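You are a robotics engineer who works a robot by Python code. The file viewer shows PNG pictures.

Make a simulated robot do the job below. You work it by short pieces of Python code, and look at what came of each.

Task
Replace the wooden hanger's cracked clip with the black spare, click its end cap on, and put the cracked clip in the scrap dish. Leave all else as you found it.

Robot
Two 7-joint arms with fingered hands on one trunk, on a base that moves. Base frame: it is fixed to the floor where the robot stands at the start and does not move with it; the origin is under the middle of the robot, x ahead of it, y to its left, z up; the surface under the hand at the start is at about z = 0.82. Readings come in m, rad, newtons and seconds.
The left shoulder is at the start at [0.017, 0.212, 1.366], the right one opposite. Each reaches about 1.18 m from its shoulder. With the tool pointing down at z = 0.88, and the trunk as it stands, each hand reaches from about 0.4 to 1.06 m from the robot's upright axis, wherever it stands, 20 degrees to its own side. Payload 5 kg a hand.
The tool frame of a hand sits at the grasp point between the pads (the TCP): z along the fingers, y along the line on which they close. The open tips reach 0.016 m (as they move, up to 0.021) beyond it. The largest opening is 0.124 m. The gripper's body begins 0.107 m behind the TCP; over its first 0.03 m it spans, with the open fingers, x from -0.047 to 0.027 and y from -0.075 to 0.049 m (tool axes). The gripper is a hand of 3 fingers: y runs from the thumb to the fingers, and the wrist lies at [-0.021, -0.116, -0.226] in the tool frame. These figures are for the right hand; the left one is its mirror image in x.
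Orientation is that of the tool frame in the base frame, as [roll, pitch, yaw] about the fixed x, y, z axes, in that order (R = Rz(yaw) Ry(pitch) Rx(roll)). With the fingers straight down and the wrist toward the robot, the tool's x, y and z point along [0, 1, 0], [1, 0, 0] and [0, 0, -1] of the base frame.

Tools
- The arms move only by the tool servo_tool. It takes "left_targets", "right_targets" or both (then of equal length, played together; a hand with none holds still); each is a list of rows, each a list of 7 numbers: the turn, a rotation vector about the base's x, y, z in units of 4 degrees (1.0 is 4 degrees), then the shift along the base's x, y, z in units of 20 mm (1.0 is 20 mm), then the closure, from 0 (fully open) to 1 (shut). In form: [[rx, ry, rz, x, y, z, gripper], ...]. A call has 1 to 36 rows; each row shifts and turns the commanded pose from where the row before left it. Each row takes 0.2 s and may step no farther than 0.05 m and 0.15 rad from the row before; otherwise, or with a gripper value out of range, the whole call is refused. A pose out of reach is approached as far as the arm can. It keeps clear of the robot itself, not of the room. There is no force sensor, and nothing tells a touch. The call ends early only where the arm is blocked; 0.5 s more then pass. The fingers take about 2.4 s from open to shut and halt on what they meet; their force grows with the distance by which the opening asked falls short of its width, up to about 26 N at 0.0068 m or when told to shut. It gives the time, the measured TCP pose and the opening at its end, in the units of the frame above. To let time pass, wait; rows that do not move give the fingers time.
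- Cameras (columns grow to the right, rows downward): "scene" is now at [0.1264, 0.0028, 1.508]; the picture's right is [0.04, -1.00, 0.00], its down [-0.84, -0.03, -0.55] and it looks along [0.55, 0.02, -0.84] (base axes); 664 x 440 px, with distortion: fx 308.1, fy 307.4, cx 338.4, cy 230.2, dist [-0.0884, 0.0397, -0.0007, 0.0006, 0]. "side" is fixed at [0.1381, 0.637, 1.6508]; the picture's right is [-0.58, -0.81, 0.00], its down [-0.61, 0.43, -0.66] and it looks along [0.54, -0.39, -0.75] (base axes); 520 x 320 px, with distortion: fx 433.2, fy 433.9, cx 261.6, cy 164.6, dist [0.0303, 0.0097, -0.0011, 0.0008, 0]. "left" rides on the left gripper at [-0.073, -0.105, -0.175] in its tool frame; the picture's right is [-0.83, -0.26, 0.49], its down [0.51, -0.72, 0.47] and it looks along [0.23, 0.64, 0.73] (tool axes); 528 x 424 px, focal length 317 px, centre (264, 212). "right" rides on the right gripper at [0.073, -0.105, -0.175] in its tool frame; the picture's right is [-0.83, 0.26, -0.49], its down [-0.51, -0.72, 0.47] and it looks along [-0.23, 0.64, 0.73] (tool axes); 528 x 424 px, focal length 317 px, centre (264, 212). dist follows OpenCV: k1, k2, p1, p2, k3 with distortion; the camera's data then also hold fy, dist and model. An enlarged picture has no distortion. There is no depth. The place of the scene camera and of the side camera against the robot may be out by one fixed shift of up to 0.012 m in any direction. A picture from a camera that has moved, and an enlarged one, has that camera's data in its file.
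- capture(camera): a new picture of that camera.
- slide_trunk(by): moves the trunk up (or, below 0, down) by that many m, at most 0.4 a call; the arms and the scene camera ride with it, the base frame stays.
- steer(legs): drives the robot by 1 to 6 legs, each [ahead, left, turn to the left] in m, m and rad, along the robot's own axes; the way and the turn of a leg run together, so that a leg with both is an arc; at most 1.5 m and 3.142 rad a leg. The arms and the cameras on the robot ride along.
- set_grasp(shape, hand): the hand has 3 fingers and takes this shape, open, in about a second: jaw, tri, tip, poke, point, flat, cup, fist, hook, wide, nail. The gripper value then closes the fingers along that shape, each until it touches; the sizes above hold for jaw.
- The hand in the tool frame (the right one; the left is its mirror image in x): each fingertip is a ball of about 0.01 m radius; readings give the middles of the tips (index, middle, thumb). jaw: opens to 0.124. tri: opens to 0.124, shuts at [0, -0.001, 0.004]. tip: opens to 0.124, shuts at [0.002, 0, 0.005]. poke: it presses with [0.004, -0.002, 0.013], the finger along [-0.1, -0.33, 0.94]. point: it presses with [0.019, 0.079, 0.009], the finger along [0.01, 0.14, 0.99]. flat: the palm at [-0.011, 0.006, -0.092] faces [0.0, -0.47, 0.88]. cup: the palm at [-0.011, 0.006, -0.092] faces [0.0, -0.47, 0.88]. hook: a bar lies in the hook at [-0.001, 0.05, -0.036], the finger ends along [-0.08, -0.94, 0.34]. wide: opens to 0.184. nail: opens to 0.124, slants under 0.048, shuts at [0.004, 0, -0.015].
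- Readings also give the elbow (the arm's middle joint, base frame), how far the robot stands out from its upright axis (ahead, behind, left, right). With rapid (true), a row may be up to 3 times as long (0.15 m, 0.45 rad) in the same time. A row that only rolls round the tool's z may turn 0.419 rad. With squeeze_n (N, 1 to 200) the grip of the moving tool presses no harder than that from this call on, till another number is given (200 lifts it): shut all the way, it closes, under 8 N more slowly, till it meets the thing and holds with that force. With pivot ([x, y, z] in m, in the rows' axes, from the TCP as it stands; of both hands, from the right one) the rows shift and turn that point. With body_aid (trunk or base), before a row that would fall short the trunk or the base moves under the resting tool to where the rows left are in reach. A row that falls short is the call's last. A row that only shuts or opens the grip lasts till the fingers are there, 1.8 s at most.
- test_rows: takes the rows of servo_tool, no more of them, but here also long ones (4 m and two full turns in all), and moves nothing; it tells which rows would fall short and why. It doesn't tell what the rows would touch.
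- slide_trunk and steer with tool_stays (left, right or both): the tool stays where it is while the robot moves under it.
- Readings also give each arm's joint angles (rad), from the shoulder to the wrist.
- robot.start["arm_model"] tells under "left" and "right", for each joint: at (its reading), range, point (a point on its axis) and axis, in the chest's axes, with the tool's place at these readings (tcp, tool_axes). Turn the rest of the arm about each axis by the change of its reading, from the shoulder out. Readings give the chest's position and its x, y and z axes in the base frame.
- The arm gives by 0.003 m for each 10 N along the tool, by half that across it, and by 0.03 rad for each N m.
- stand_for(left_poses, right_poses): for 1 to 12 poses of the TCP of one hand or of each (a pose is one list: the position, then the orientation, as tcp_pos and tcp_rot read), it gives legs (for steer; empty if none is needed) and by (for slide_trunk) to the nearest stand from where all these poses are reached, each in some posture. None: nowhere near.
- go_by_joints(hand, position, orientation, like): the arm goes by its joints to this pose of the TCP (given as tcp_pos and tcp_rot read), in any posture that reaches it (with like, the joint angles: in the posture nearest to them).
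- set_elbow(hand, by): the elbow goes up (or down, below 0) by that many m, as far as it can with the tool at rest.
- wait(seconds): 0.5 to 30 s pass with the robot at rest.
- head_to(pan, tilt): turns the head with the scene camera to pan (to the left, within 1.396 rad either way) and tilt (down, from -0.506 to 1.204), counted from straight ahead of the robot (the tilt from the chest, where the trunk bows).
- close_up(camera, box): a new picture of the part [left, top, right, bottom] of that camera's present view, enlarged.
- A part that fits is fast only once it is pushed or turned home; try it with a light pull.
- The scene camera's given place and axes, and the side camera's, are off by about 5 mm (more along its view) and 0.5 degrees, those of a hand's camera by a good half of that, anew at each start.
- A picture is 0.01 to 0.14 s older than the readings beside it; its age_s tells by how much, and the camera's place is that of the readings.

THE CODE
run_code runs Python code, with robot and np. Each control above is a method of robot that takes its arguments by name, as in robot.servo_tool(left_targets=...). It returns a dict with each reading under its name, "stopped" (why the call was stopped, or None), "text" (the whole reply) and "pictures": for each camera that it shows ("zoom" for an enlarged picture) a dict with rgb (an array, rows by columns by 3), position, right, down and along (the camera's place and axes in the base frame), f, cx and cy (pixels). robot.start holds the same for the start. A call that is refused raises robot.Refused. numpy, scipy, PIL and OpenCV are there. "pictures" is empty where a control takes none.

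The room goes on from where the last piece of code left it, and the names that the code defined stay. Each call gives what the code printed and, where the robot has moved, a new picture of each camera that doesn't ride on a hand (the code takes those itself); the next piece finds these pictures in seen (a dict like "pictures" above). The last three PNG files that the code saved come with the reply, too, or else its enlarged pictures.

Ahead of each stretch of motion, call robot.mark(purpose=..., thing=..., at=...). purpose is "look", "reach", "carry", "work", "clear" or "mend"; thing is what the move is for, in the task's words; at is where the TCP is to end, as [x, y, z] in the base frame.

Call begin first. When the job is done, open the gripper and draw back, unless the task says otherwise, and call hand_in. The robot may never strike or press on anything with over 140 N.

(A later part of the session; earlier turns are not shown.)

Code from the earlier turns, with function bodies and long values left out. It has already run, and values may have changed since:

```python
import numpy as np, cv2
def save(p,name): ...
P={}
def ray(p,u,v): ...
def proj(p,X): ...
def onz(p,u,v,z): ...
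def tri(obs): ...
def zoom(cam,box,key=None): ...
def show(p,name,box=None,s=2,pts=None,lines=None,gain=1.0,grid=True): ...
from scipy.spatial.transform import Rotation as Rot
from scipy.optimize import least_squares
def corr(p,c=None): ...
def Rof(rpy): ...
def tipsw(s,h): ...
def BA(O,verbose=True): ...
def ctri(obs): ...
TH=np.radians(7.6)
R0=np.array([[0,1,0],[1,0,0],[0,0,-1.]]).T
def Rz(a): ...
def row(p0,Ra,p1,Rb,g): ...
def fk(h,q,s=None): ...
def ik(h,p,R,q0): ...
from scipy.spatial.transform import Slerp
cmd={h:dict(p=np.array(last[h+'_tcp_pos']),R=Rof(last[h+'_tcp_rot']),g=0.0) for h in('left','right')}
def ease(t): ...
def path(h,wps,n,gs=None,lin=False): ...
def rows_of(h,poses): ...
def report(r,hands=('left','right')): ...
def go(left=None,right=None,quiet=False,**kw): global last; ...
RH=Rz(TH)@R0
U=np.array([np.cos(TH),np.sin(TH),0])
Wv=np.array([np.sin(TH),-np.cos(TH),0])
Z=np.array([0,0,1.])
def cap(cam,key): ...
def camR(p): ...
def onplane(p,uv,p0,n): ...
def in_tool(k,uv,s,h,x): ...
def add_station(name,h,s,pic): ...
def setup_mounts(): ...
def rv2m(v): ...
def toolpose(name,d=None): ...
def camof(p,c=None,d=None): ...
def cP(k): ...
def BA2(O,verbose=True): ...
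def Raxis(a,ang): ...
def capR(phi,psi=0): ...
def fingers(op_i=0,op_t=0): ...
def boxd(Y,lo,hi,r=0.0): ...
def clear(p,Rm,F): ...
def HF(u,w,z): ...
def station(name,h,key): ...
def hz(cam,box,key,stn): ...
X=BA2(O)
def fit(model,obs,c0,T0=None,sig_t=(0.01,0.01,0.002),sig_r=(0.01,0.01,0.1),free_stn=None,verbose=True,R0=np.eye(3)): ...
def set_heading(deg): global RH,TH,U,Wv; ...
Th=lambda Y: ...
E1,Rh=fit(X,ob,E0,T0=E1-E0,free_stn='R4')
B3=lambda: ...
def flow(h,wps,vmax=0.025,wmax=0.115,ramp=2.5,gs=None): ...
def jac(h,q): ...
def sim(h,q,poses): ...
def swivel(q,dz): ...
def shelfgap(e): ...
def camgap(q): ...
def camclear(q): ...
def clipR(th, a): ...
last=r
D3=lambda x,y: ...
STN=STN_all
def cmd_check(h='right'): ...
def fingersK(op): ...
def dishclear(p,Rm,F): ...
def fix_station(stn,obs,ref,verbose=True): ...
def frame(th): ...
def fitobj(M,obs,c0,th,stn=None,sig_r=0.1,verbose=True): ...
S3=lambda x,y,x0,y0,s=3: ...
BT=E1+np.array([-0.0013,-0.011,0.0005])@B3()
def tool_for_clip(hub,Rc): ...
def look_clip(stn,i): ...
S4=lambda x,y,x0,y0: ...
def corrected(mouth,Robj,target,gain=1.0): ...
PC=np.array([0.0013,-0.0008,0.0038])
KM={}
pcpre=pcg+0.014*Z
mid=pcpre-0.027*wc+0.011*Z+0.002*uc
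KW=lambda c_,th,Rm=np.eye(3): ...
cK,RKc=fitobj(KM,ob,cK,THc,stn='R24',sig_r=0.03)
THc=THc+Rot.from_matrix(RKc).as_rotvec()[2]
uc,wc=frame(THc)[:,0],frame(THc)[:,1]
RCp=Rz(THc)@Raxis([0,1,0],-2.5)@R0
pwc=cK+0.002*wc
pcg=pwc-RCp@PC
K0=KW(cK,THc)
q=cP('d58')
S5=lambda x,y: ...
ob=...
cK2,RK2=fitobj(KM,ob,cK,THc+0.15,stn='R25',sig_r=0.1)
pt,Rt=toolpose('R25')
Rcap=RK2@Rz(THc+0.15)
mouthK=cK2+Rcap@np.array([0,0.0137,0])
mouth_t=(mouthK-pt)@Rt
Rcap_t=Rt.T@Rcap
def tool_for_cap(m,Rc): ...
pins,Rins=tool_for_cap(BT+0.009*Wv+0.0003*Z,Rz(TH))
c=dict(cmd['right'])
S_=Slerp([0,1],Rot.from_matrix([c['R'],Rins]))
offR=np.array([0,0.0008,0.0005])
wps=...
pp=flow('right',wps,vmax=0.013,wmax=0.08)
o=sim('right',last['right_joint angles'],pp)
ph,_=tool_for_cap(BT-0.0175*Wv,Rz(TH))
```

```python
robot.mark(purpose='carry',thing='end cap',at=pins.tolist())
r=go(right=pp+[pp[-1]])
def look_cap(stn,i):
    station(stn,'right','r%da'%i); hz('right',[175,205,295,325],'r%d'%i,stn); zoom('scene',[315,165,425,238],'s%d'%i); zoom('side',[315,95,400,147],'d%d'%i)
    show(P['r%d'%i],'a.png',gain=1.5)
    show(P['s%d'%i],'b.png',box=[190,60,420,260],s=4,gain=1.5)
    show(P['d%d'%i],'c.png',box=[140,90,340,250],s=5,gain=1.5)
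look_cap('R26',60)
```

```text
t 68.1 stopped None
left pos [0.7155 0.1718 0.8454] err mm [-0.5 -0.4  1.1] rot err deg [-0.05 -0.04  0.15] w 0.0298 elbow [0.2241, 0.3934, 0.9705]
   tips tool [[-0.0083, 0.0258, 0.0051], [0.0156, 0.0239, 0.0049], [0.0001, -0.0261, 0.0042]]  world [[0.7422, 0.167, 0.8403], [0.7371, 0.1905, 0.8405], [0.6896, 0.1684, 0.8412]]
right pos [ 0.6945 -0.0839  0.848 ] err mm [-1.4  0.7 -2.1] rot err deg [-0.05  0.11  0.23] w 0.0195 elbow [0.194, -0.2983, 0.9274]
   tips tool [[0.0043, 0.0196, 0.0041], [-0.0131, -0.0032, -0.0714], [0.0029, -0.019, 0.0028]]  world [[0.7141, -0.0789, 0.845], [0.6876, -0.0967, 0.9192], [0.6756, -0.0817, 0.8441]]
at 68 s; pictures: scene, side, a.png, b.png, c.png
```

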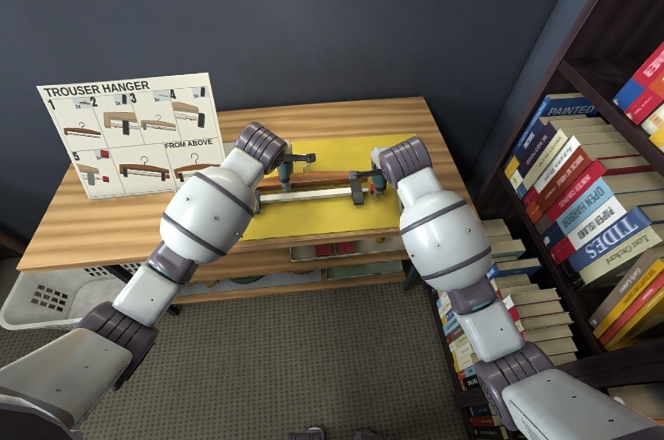

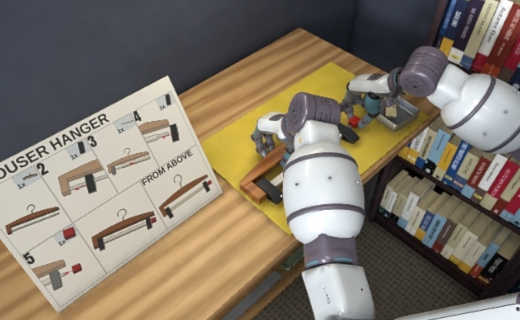

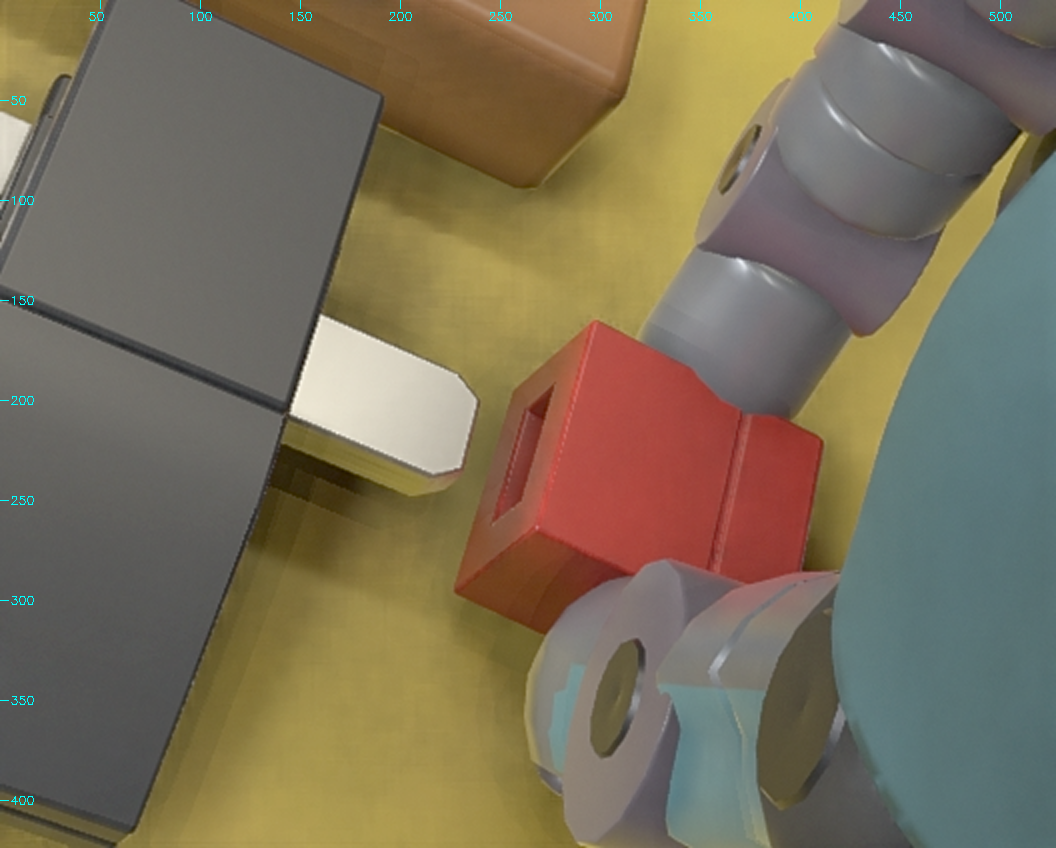

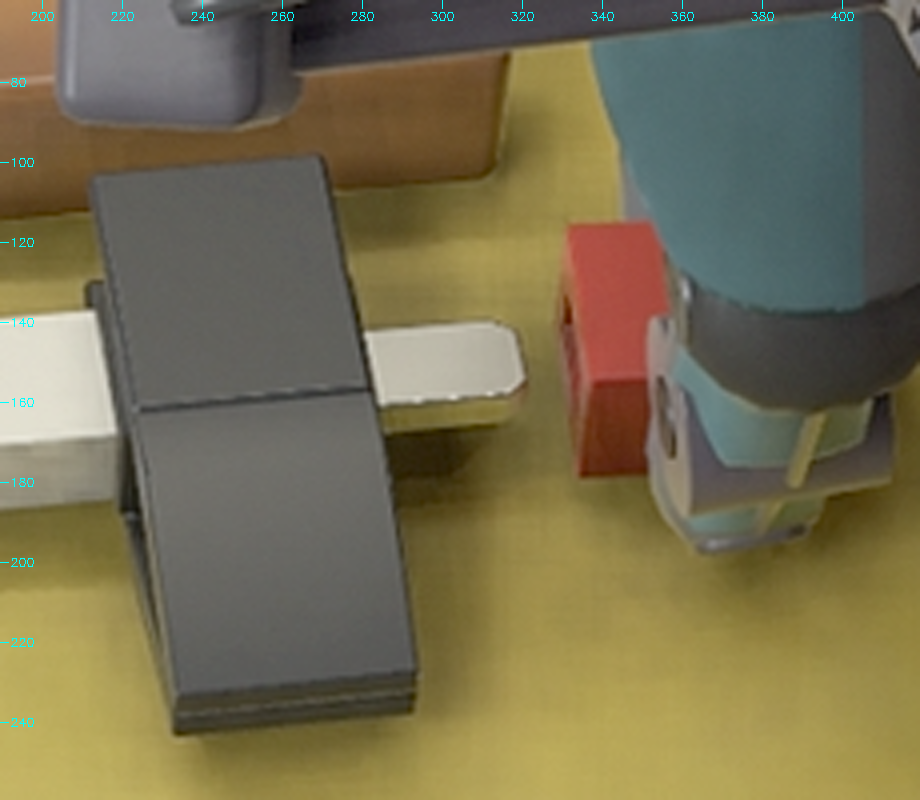

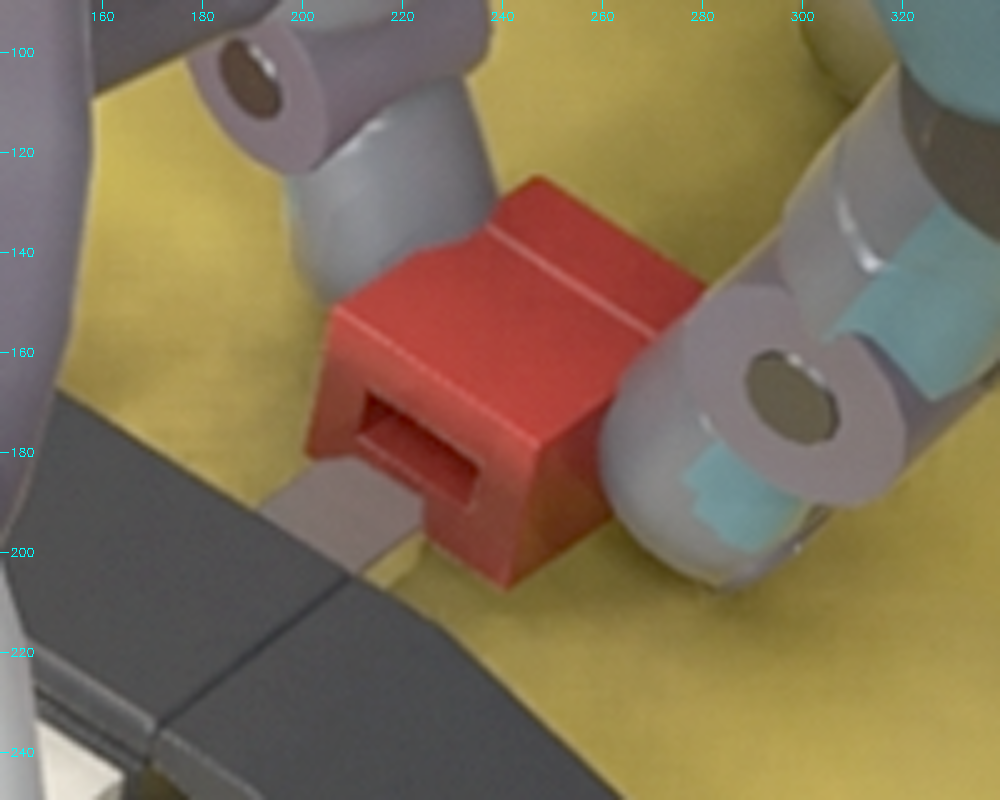

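```python
BM={'bTN':(-0.0059,-0.0025,0.0024),'bTN2':(-0.0037,0,0.0024),'bTF2':(0.0037,0,0.0024),'bTF':(0.0059,-0.0025,0.0024)};BM={k:np.array(v) for k,v in BM.items()}
s4=lambda d:{n:S3(*uv,190,60,4) for n,uv in d.items()}; d5=lambda d:{n:S3(*uv,140,90,5) for n,uv in d.items()}
obB={'r60':dict(bTF=(229,186.5),bTF2=(239.5,201),bTN2=(231.5,234),bTN=(216,238)),'s60':s4(dict(bTF=(497,321),bTF2=(517,331),bTN2=(527,378),bTN=(510,395))),'d60':d5(dict(bTF=(318,461),bTF2=(358,456),bTN2=(422,496),bTN=(421,529)))}
obK={'r60':dict(FL=(298,160),FR=(412,220),NL=(269,264),NLb=(227,296),FLb=(257,196)),'s60':s4(dict(FL=(568,223),NL=(592,380),NLb=(579,477),FLb=(558,322))),'d60':d5(dict(FL=(334,306),FR=(537,174),NL=(541,445),NLb=(507,591),FLb=(304,453)))}
def joint(obB,obK,stn,c0):
    F=frame(TH)
    def res(x,ret=False):
        Rm=rv2m(x[6:9]); r=[];det={}
        for ob,fn in((obB,lambda n:BT+x[:3]+F@BM[n]),(obK,lambda n:c0+x[3:6]+Rm@F@KM[n])):
            for k,o in ob.items():
                q=camof(P[k],None,x[9:15] if k[0]=='r' else None)
                for n,uv in o.items():
                    Y=fn(n); e=proj(q,Y)-uv; det[k,n]=np.round(e,1).tolist(); r+=list(e/(0.5+0.0001*q['f']/np.linalg.norm(Y-q['position'])))
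        return det if ret else np.r_[r,x[:3]/0.0005,x[6:9]/0.1,x[9:12]/0.0008,x[12:]/0.0015]
    s=least_squares(res,np.zeros(15),x_scale=0.001,loss='soft_l1'); x=s.x; STN[stn]['d']=x[9:15]
    Rm=rv2m(x[6:9]); bt=BT+x[:3]; m=c0+x[3:6]+Rm@(-0.0137*Wv)
    print('bar shift',np.round(1000*B3()@x[:3],1),'mouth-tip',np.round(1000*B3()@(m-bt),1),'rot u,w,z',np.round(np.degrees(B3()@x[6:9]),1),'stn',x[9:12]); print(res(x,True))
    return bt,m,Rm
bt,mK,RK3=joint(obB,obK,'R26',BT+0.021*Wv)
```

```text
bar shift [-0.1 -0.1 -0.6] mouth-tip [1.1 6.5 1. ] rot u,w,z [ 0.8 -0.3 -3.2] stn [ 0.0009  0.0002 -0.0002]
{('r60', 'bTF'): [1.0, -0.4], ('r60', 'bTF2'): [-0.4, -0.3], ('r60', 'bTN2'): [-0.5, 0.2], ('r60', 'bTN'): [0.6, 1.7], ('s60', 'bTF'): [-1.2, -0.8], ('s60', 'bTF2'): [-0.1, -0.3], ('s60', 'bTN2'): [0.2, 0.1], ('s60', 'bTN'): [-0.1, -0.0], ('d60', 'bTF'): [-0.1, -0.3], ('d60', 'bTF2'): [-0.6, 0.4], ('d60', 'bTN2'): [0.1, 0.7], ('d60', 'bTN'): [0.8, -0.7], ('r60', 'FL'): [-1.4, 1.0], ('r60', 'FR'): [-0.3, -0.0], ('r60', 'NL'): [-0.2, -0.1], ('r60', 'NLb'): [1.0, -0.8], ('r60', 'FLb'): [0.2, -0.7], ('s60', 'FL'): [0.3, 0.8], ('s60', 'NL'): [0.5, -0.4], ('s60', 'NLb'): [0.1, -1.0], ('s60', 'FLb'): [-0.8, 0.0], ('d60', 'FL'): [0.4, 1.0], ('d60', 'FR'): [0.6, 0.3], ('d60', 'NL'): [-0.5, 0.1], ('d60', 'NLb'): [0.0, -0.7], ('d60', 'FLb'): [0.6, -0.1]}
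at 68 s; pictures: none, as the robot has not moved
```

```python
pn,Rn=corrected(mK,RK3,bt+0.002*Wv-0.0002*Z)
print(np.round(1000*B3()@(pn-cmd['right']['p']),1))
robot.mark(purpose='work',thing='end cap',at=(pn-0.02*Wv).tolist())
pp=path('right',[(pn,Rn,1)],3)
r=go(right=pp+[pp[-1]])
look_cap('R27',61)
```

```text
[-0.  -4.5 -0.9]
t 69.1 stopped None
left pos [0.7155 0.1718 0.8455] err mm [-0.5 -0.4  1.2] rot err deg [-0.05 -0.04  0.15] w 0.0298 elbow [0.2241, 0.3934, 0.9705]
   tips tool [[-0.0083, 0.0258, 0.0051], [0.0156, 0.0239, 0.0049], [0.0001, -0.0261, 0.0042]]  world [[0.7422, 0.167, 0.8404], [0.7371, 0.1905, 0.8406], [0.6896, 0.1684, 0.8413]]
right pos [ 0.6946 -0.0802  0.8483] err mm [-0.5 -0.  -0.9] rot err deg [ 0.23 -0.04 -0.26] w 0.0195 elbow [0.1948, -0.3058, 0.9295]
   tips tool [[0.0043, 0.0196, 0.0041], [-0.0131, -0.0032, -0.0714], [0.0029, -0.019, 0.0028]]  world [[0.714, -0.0744, 0.8455], [0.6876, -0.0928, 0.9195], [0.6757, -0.0789, 0.8442]]
at 69 s; pictures: scene, side, a.png, b.png, c.png
```

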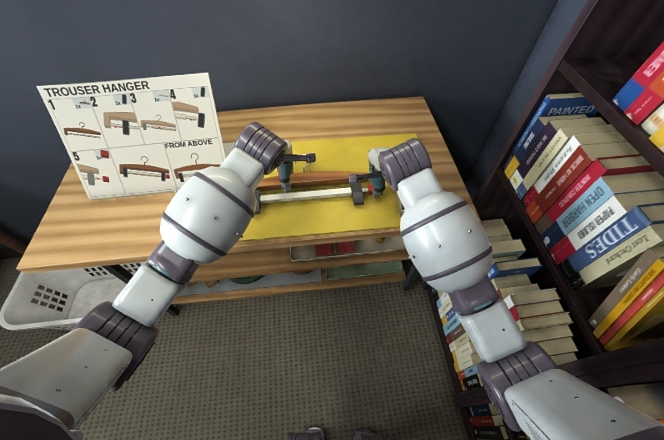

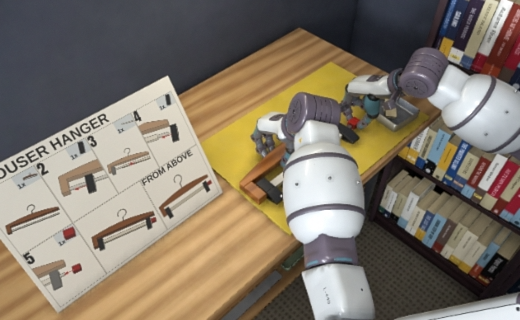

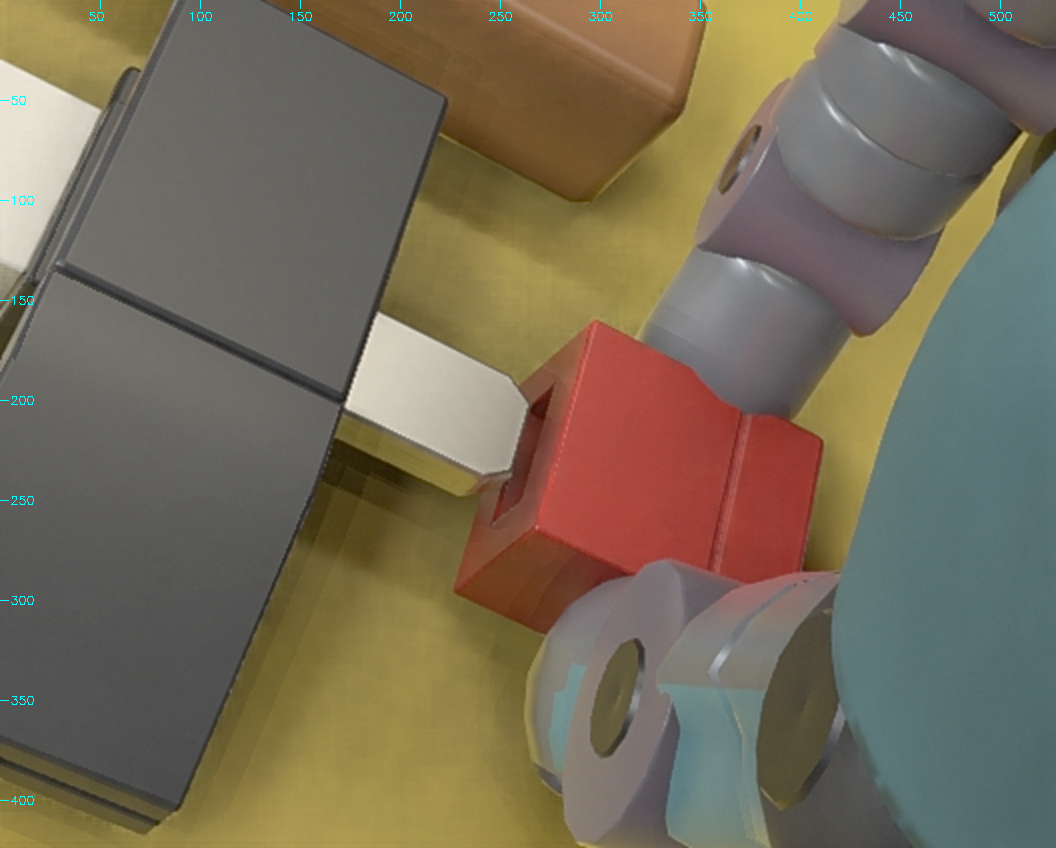

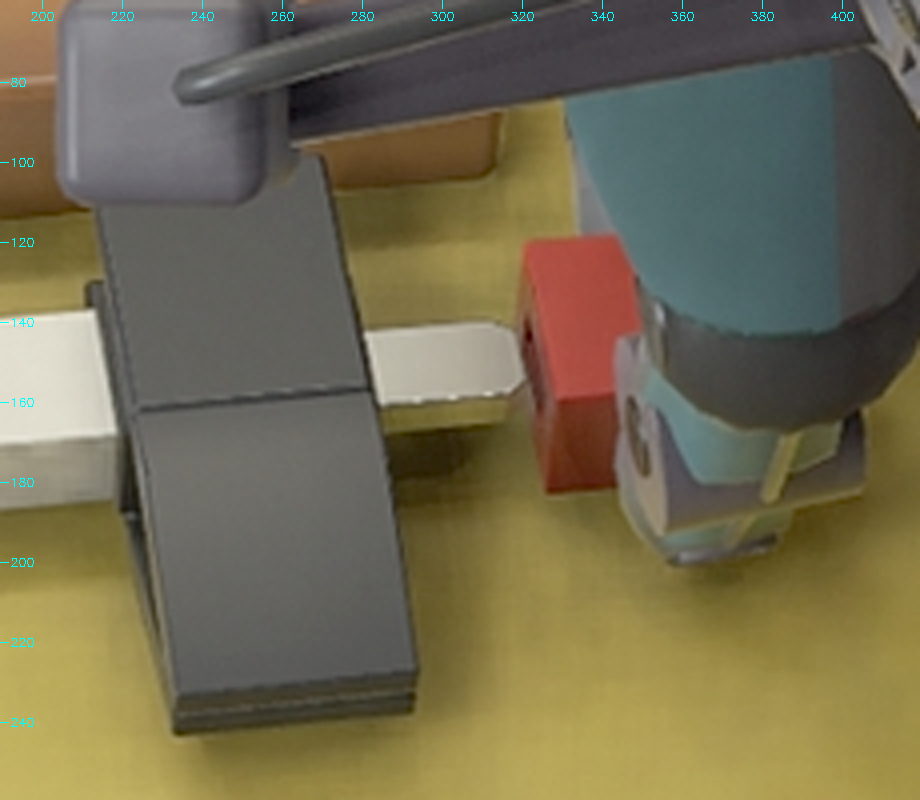

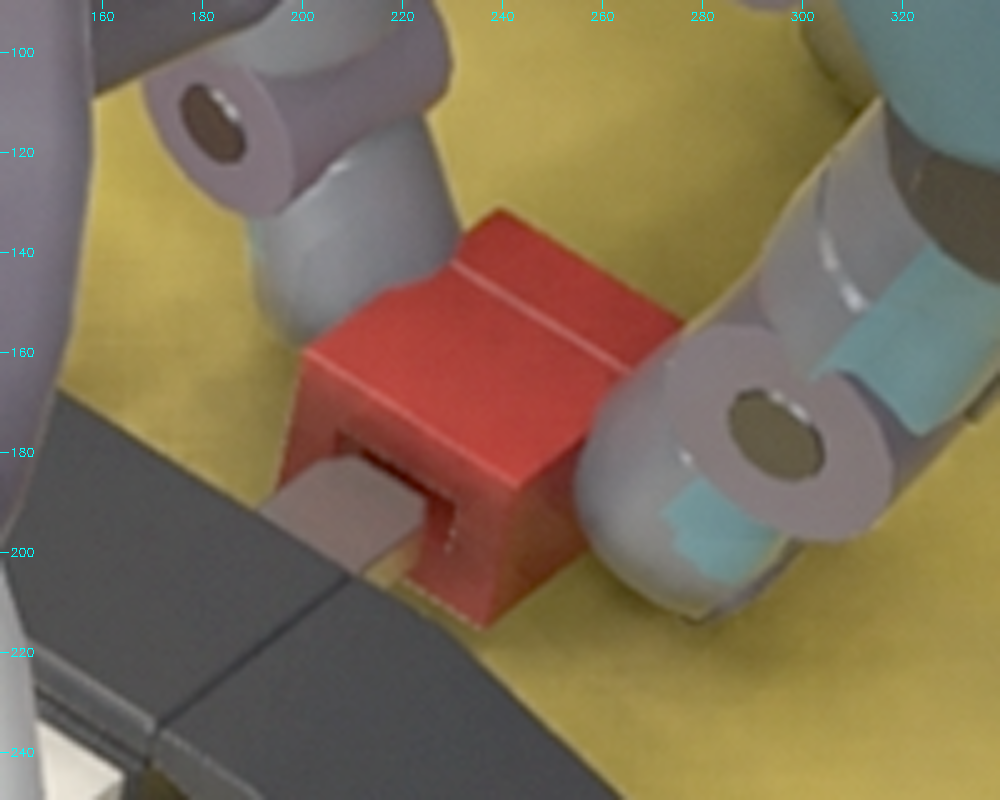

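```python
obB2=dict(obB); obB2.pop('r60'); obB2['r61']=dict(bTF=(255.5,187),bTF2=(264.5,202),bTN2=(255.5,235),bTN=(240,238))
obK2={'r61':obK['r60'],'s61':s4(dict(FL=(525,240),NL=(557,398),NLb=(547,493))),'d61':d5(dict(FL=(304,351),FR=(499,207),NL=(517,487),NLb=(482,631)))}
bt,mK,RK3=joint(obB2,obK2,'R27',BT+0.016*Wv)
```

```text
bar shift [-0.2 -0.1 -0.5] mouth-tip [ 0.2  2.  -0.5] rot u,w,z [ 0.1  0.3 -0.7] stn [ 0.0004  0.0003 -0.0006]
{('s60', 'bTF'): [-1.4, -0.9], ('s60', 'bTF2'): [-0.3, -0.3], ('s60', 'bTN2'): [0.0, 0.1], ('s60', 'bTN'): [-0.2, -0.1], ('d60', 'bTF'): [-0.2, -0.3], ('d60', 'bTF2'): [-0.6, 0.4], ('d60', 'bTN2'): [0.0, 0.7], ('d60', 'bTN'): [0.7, -0.7], ('r61', 'bTF'): [0.3, 0.3], ('r61', 'bTF2'): [-0.2, 0.1], ('r61', 'bTN2'): [-0.1, -0.3], ('r61', 'bTN'): [1.1, 1.3], ('r61', 'FL'): [-1.5, 0.8], ('r61', 'FR'): [-0.2, 0.0], ('r61', 'NL'): [-0.6, -0.2], ('r61', 'NLb'): [0.7, -1.0], ('r61', 'FLb'): [0.2, -0.9], ('s61', 'FL'): [0.4, 0.9], ('s61', 'NL'): [0.7, -0.3], ('s61', 'NLb'): [-0.0, -0.7], ('d61', 'FL'): [0.5, 0.7], ('d61', 'FR'): [0.3, 0.5], ('d61', 'NL'): [-0.2, -0.1], ('d61', 'NLb'): [0.5, -1.0]}
at 69 s; pictures: none, as the robot has not moved
```

```python
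c=dict(cmd['right']); p0_=c['p']+0.0004*Z-0.0001*U
r=go(right=[(p0_-d*Wv,c['R'],1) for d in (0.0008,0.0025,0.0045,0.007,0.009)])
look_cap('R28',62)
```

```text
t 70.3 stopped None
left pos [0.7156 0.1719 0.8455] err mm [-0.4 -0.3  1.2] rot err deg [-0.04 -0.15  0.15] w 0.0298 elbow [0.2241, 0.3934, 0.9705]
   tips tool [[-0.0083, 0.0258, 0.0051], [0.0156, 0.0239, 0.0049], [0.0001, -0.0261, 0.0042]]  world [[0.7423, 0.1672, 0.8405], [0.7372, 0.1906, 0.8406], [0.6897, 0.1685, 0.8412]]
right pos [ 0.693  -0.0711  0.8489] err mm [-0.6  0.2 -0.7] rot err deg [ 0.11  0.   -0.2 ] w 0.0195 elbow [0.1917, -0.3006, 0.9296]
   tips tool [[0.0053, 0.0188, 0.0053], [-0.0131, -0.0032, -0.0714], [0.0047, -0.0195, 0.0027]]  world [[0.7116, -0.0643, 0.8448], [0.6861, -0.0835, 0.9202], [0.6734, -0.0681, 0.8448]]
at 70 s; pictures: scene, side, a.png, b.png, c.png
```

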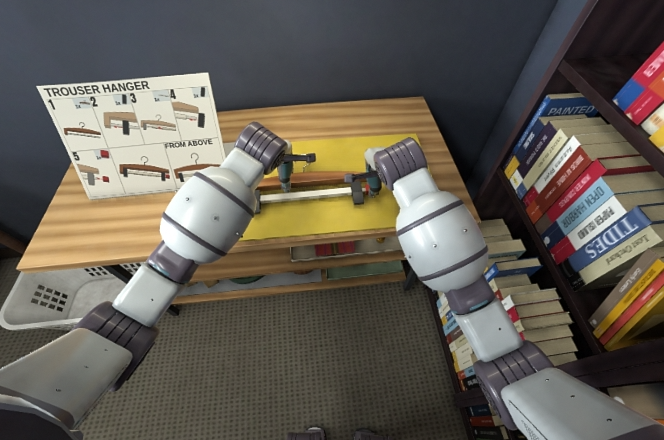

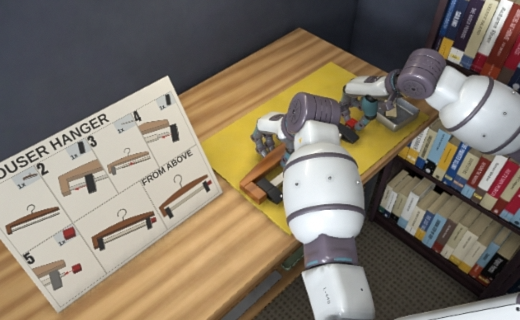

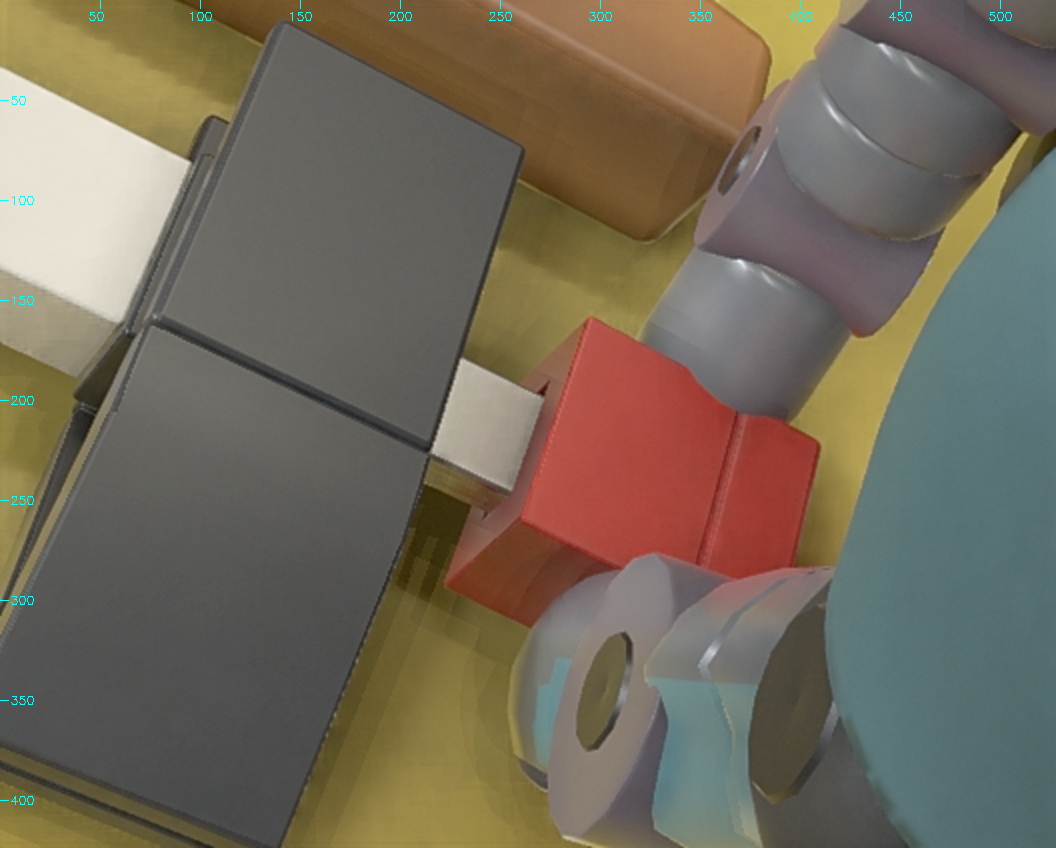

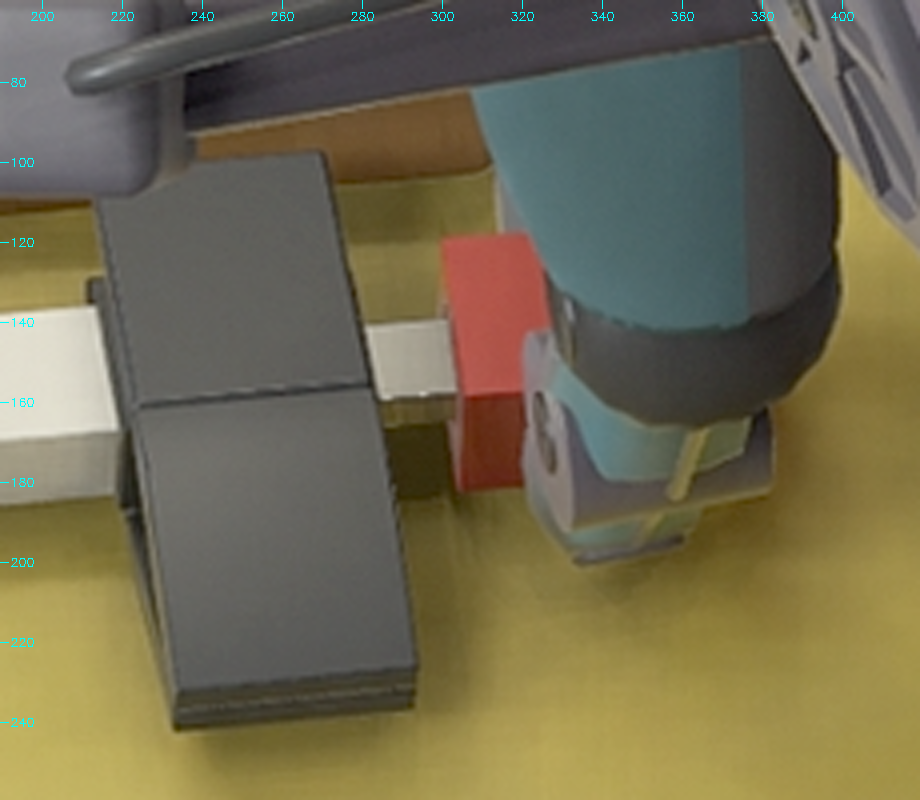

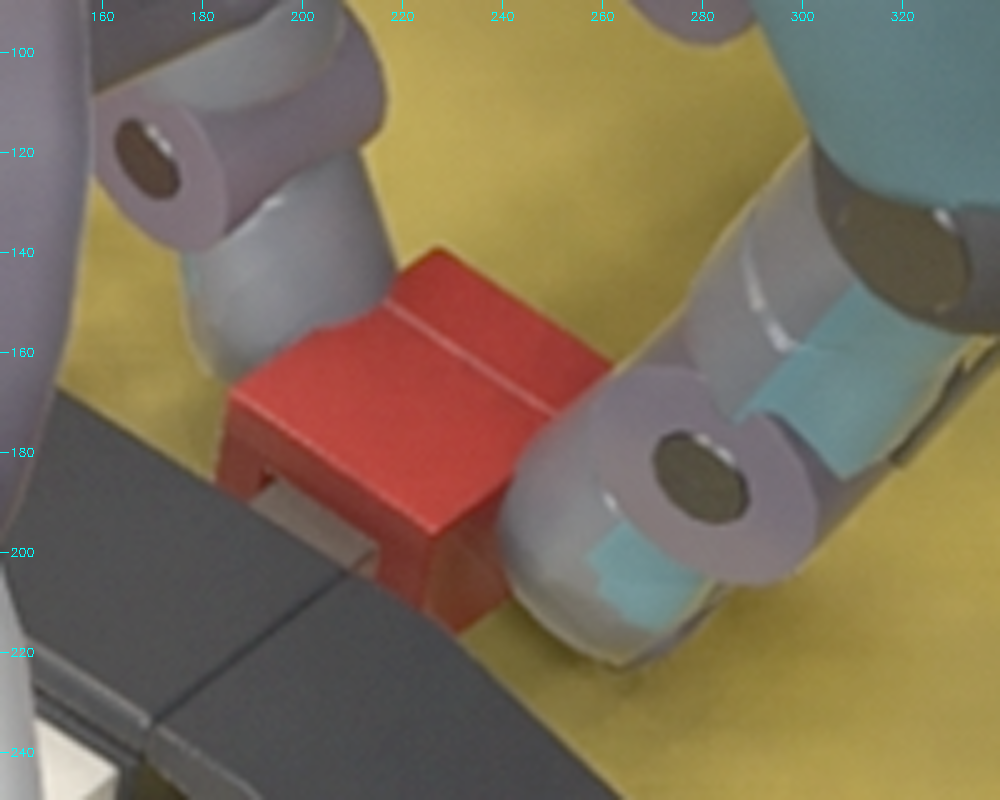

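```python
c=dict(cmd['right']); p0_=c['p']-0.0002*U
robot.mark(purpose='work',thing='end cap',at=(p0_-0.01*Wv).tolist())
r=go(right=[(p0_-d*Wv,c['R'],1) for d in (0.002,0.0045,0.007,0.009,0.011,0.0125,0.0135)])
print(r['chest axes'])
look_cap('R29',63)
q=cP('s63'); show(P['s63'],'b.png',box=[190,60,420,260],s=4,gain=1.5,pts=[proj(q,Th(X[n])) for n in ['capFL','capNL','capFm','capFR','B','D','E','F']])
q=cP('d63'); show(P['d63'],'c.png',box=[140,90,340,250],s=5,gain=1.5,pts=[proj(q,Th(X[n])) for n in ['capFL','capNL','capFm','capFR','capNm','capNR','D','C']])
```

```text
t 72.0 stopped None
left pos [0.7156 0.1729 0.8449] err mm [-0.4  0.7  0.6] rot err deg [ 0.08 -0.14  0.2 ] w 0.0298 elbow [0.2226, 0.3948, 0.9742]
   tips tool [[-0.0083, 0.0258, 0.0051], [0.0168, 0.0254, 0.0046], [0.0001, -0.0261, 0.0042]]  world [[0.7423, 0.1682, 0.8399], [0.7385, 0.193, 0.8404], [0.6897, 0.1695, 0.8406]]
right pos [ 0.6913 -0.0596  0.8479] err mm [ 0.  -1.6 -1.7] rot err deg [-0.12  0.04 -0.32] w 0.0192 elbow [0.1958, -0.291, 0.9288]
   tips tool [[0.0053, 0.0188, 0.0053], [-0.0131, -0.0032, -0.0714], [0.003, -0.0196, 0.003]]  world [[0.7099, -0.0529, 0.8437], [0.6844, -0.0717, 0.9192], [0.6718, -0.0583, 0.8436]]
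[[0.9842, 0.0, -0.1771], [0.0001, 1.0, 0.0002], [0.1771, -0.0002, 0.9842]]
at 72 s; pictures: scene, side, a.png, b.png, c.png
```

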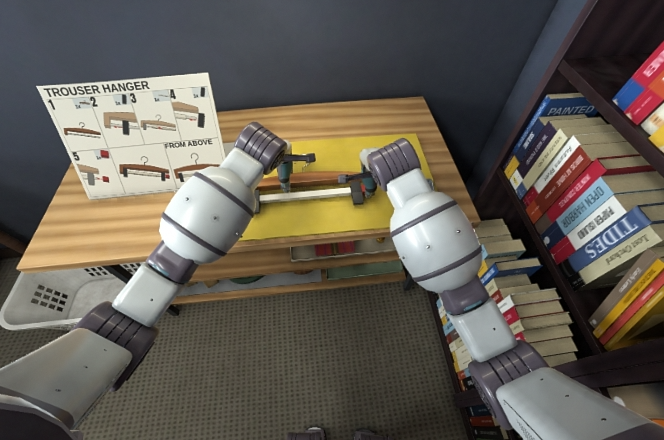

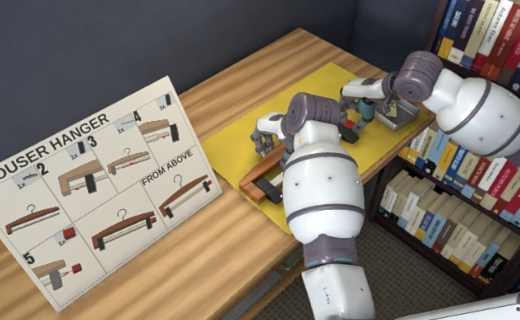

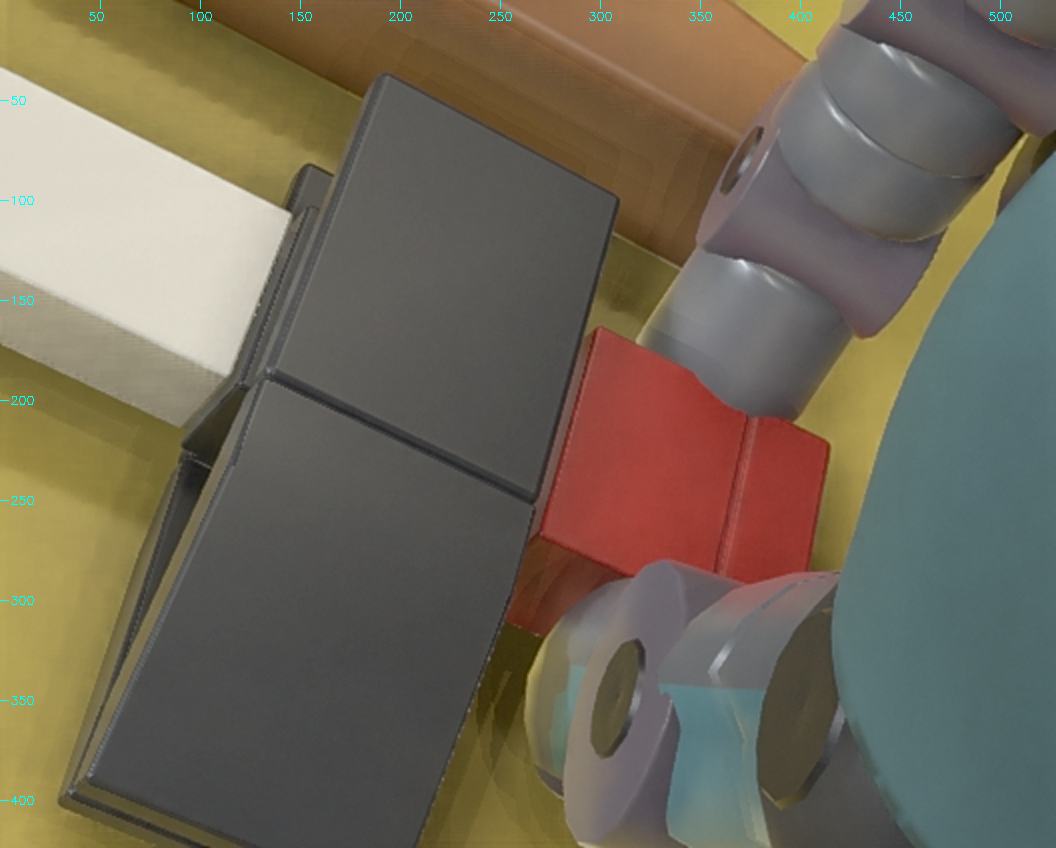

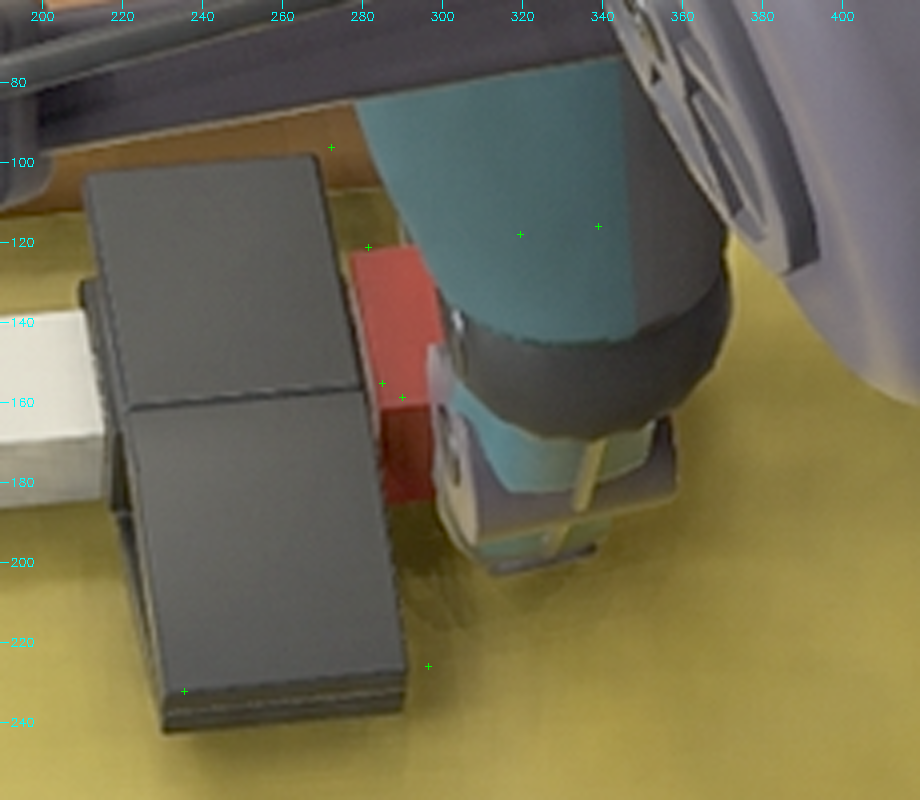

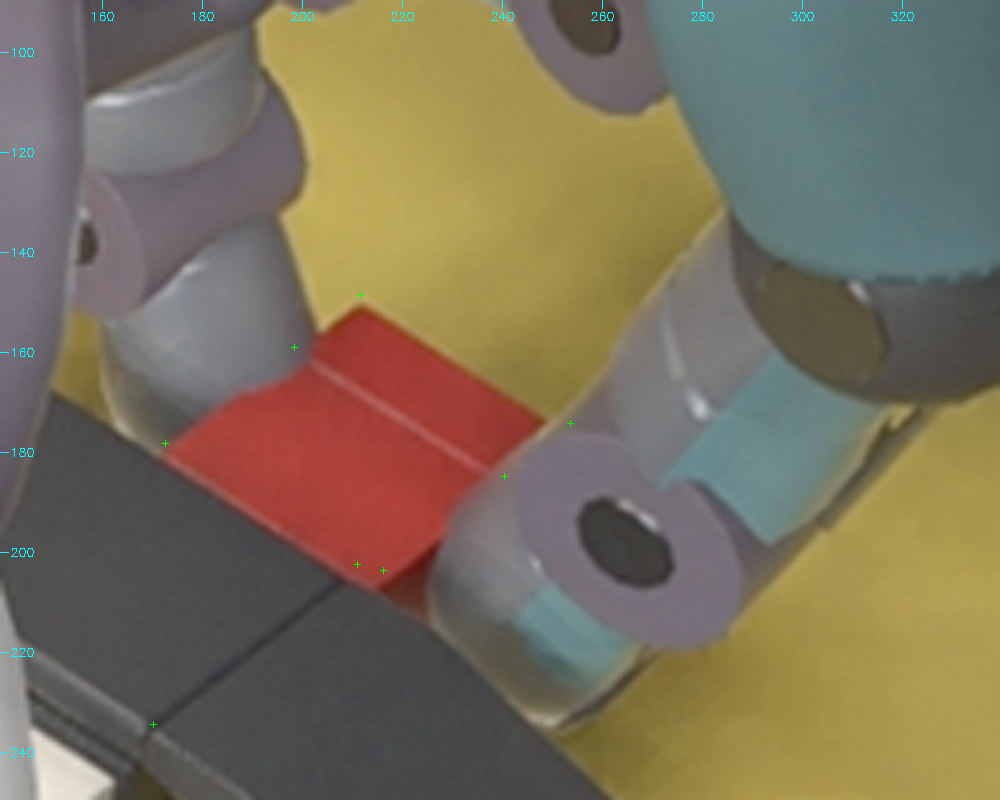

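```python
c=dict(cmd['right']); pushed=dict(c)
robot.mark(purpose='work',thing='end cap (light pull to check the click)',at=(c['p']+0.0065*Wv).tolist())
r=go(right=[(c['p']+d*Wv,c['R'],1) for d in (0.002,0.004,0.0055,0.0065,0.0065)])
print(r['chest axes'])
look_cap('R30',64)
q=cP('s64'); show(P['s64'],'b.png',box=[190,60,420,260],s=4,gain=1.5,pts=[proj(q,Th(X[n])) for n in ['capFL','capNL','capFm','capFR','B','D','E','F']])
q=cP('d64'); show(P['d64'],'c.png',box=[140,90,340,250],s=5,gain=1.5,pts=[proj(q,Th(X[n])) for n in ['capFL','capNL','capFm','capFR','capNm','capNR','D','C']])
```

```text
t 73.3 stopped None
left pos [0.7156 0.1724 0.8449] err mm [-0.4  0.2  0.6] rot err deg [-0.04 -0.15  0.2 ] w 0.0298 elbow [0.2219, 0.3937, 0.9759]
   tips tool [[-0.0083, 0.0258, 0.0051], [0.0168, 0.0254, 0.0046], [0.0001, -0.0261, 0.0042]]  world [[0.7423, 0.1677, 0.8399], [0.7385, 0.1925, 0.8403], [0.6897, 0.169, 0.8406]]
right pos [ 0.6927 -0.0633  0.8489] err mm [ 0.4  1.1 -0.7] rot err deg [ 0.17  0.01 -0.09] w 0.019 elbow [0.192, -0.2958, 0.9316]
   tips tool [[0.0053, 0.0188, 0.0053], [-0.0131, -0.0032, -0.0714], [0.004, -0.0183, 0.0025]]  world [[0.7113, -0.0565, 0.8448], [0.6858, -0.0758, 0.9201], [0.6743, -0.0609, 0.8451]]
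[[0.9842, 0.0, -0.1772], [-0.0001, 1.0, -0.0002], [0.1772, 0.0002, 0.9842]]
at 73 s; pictures: scene, side, a.png, b.png, c.png
```

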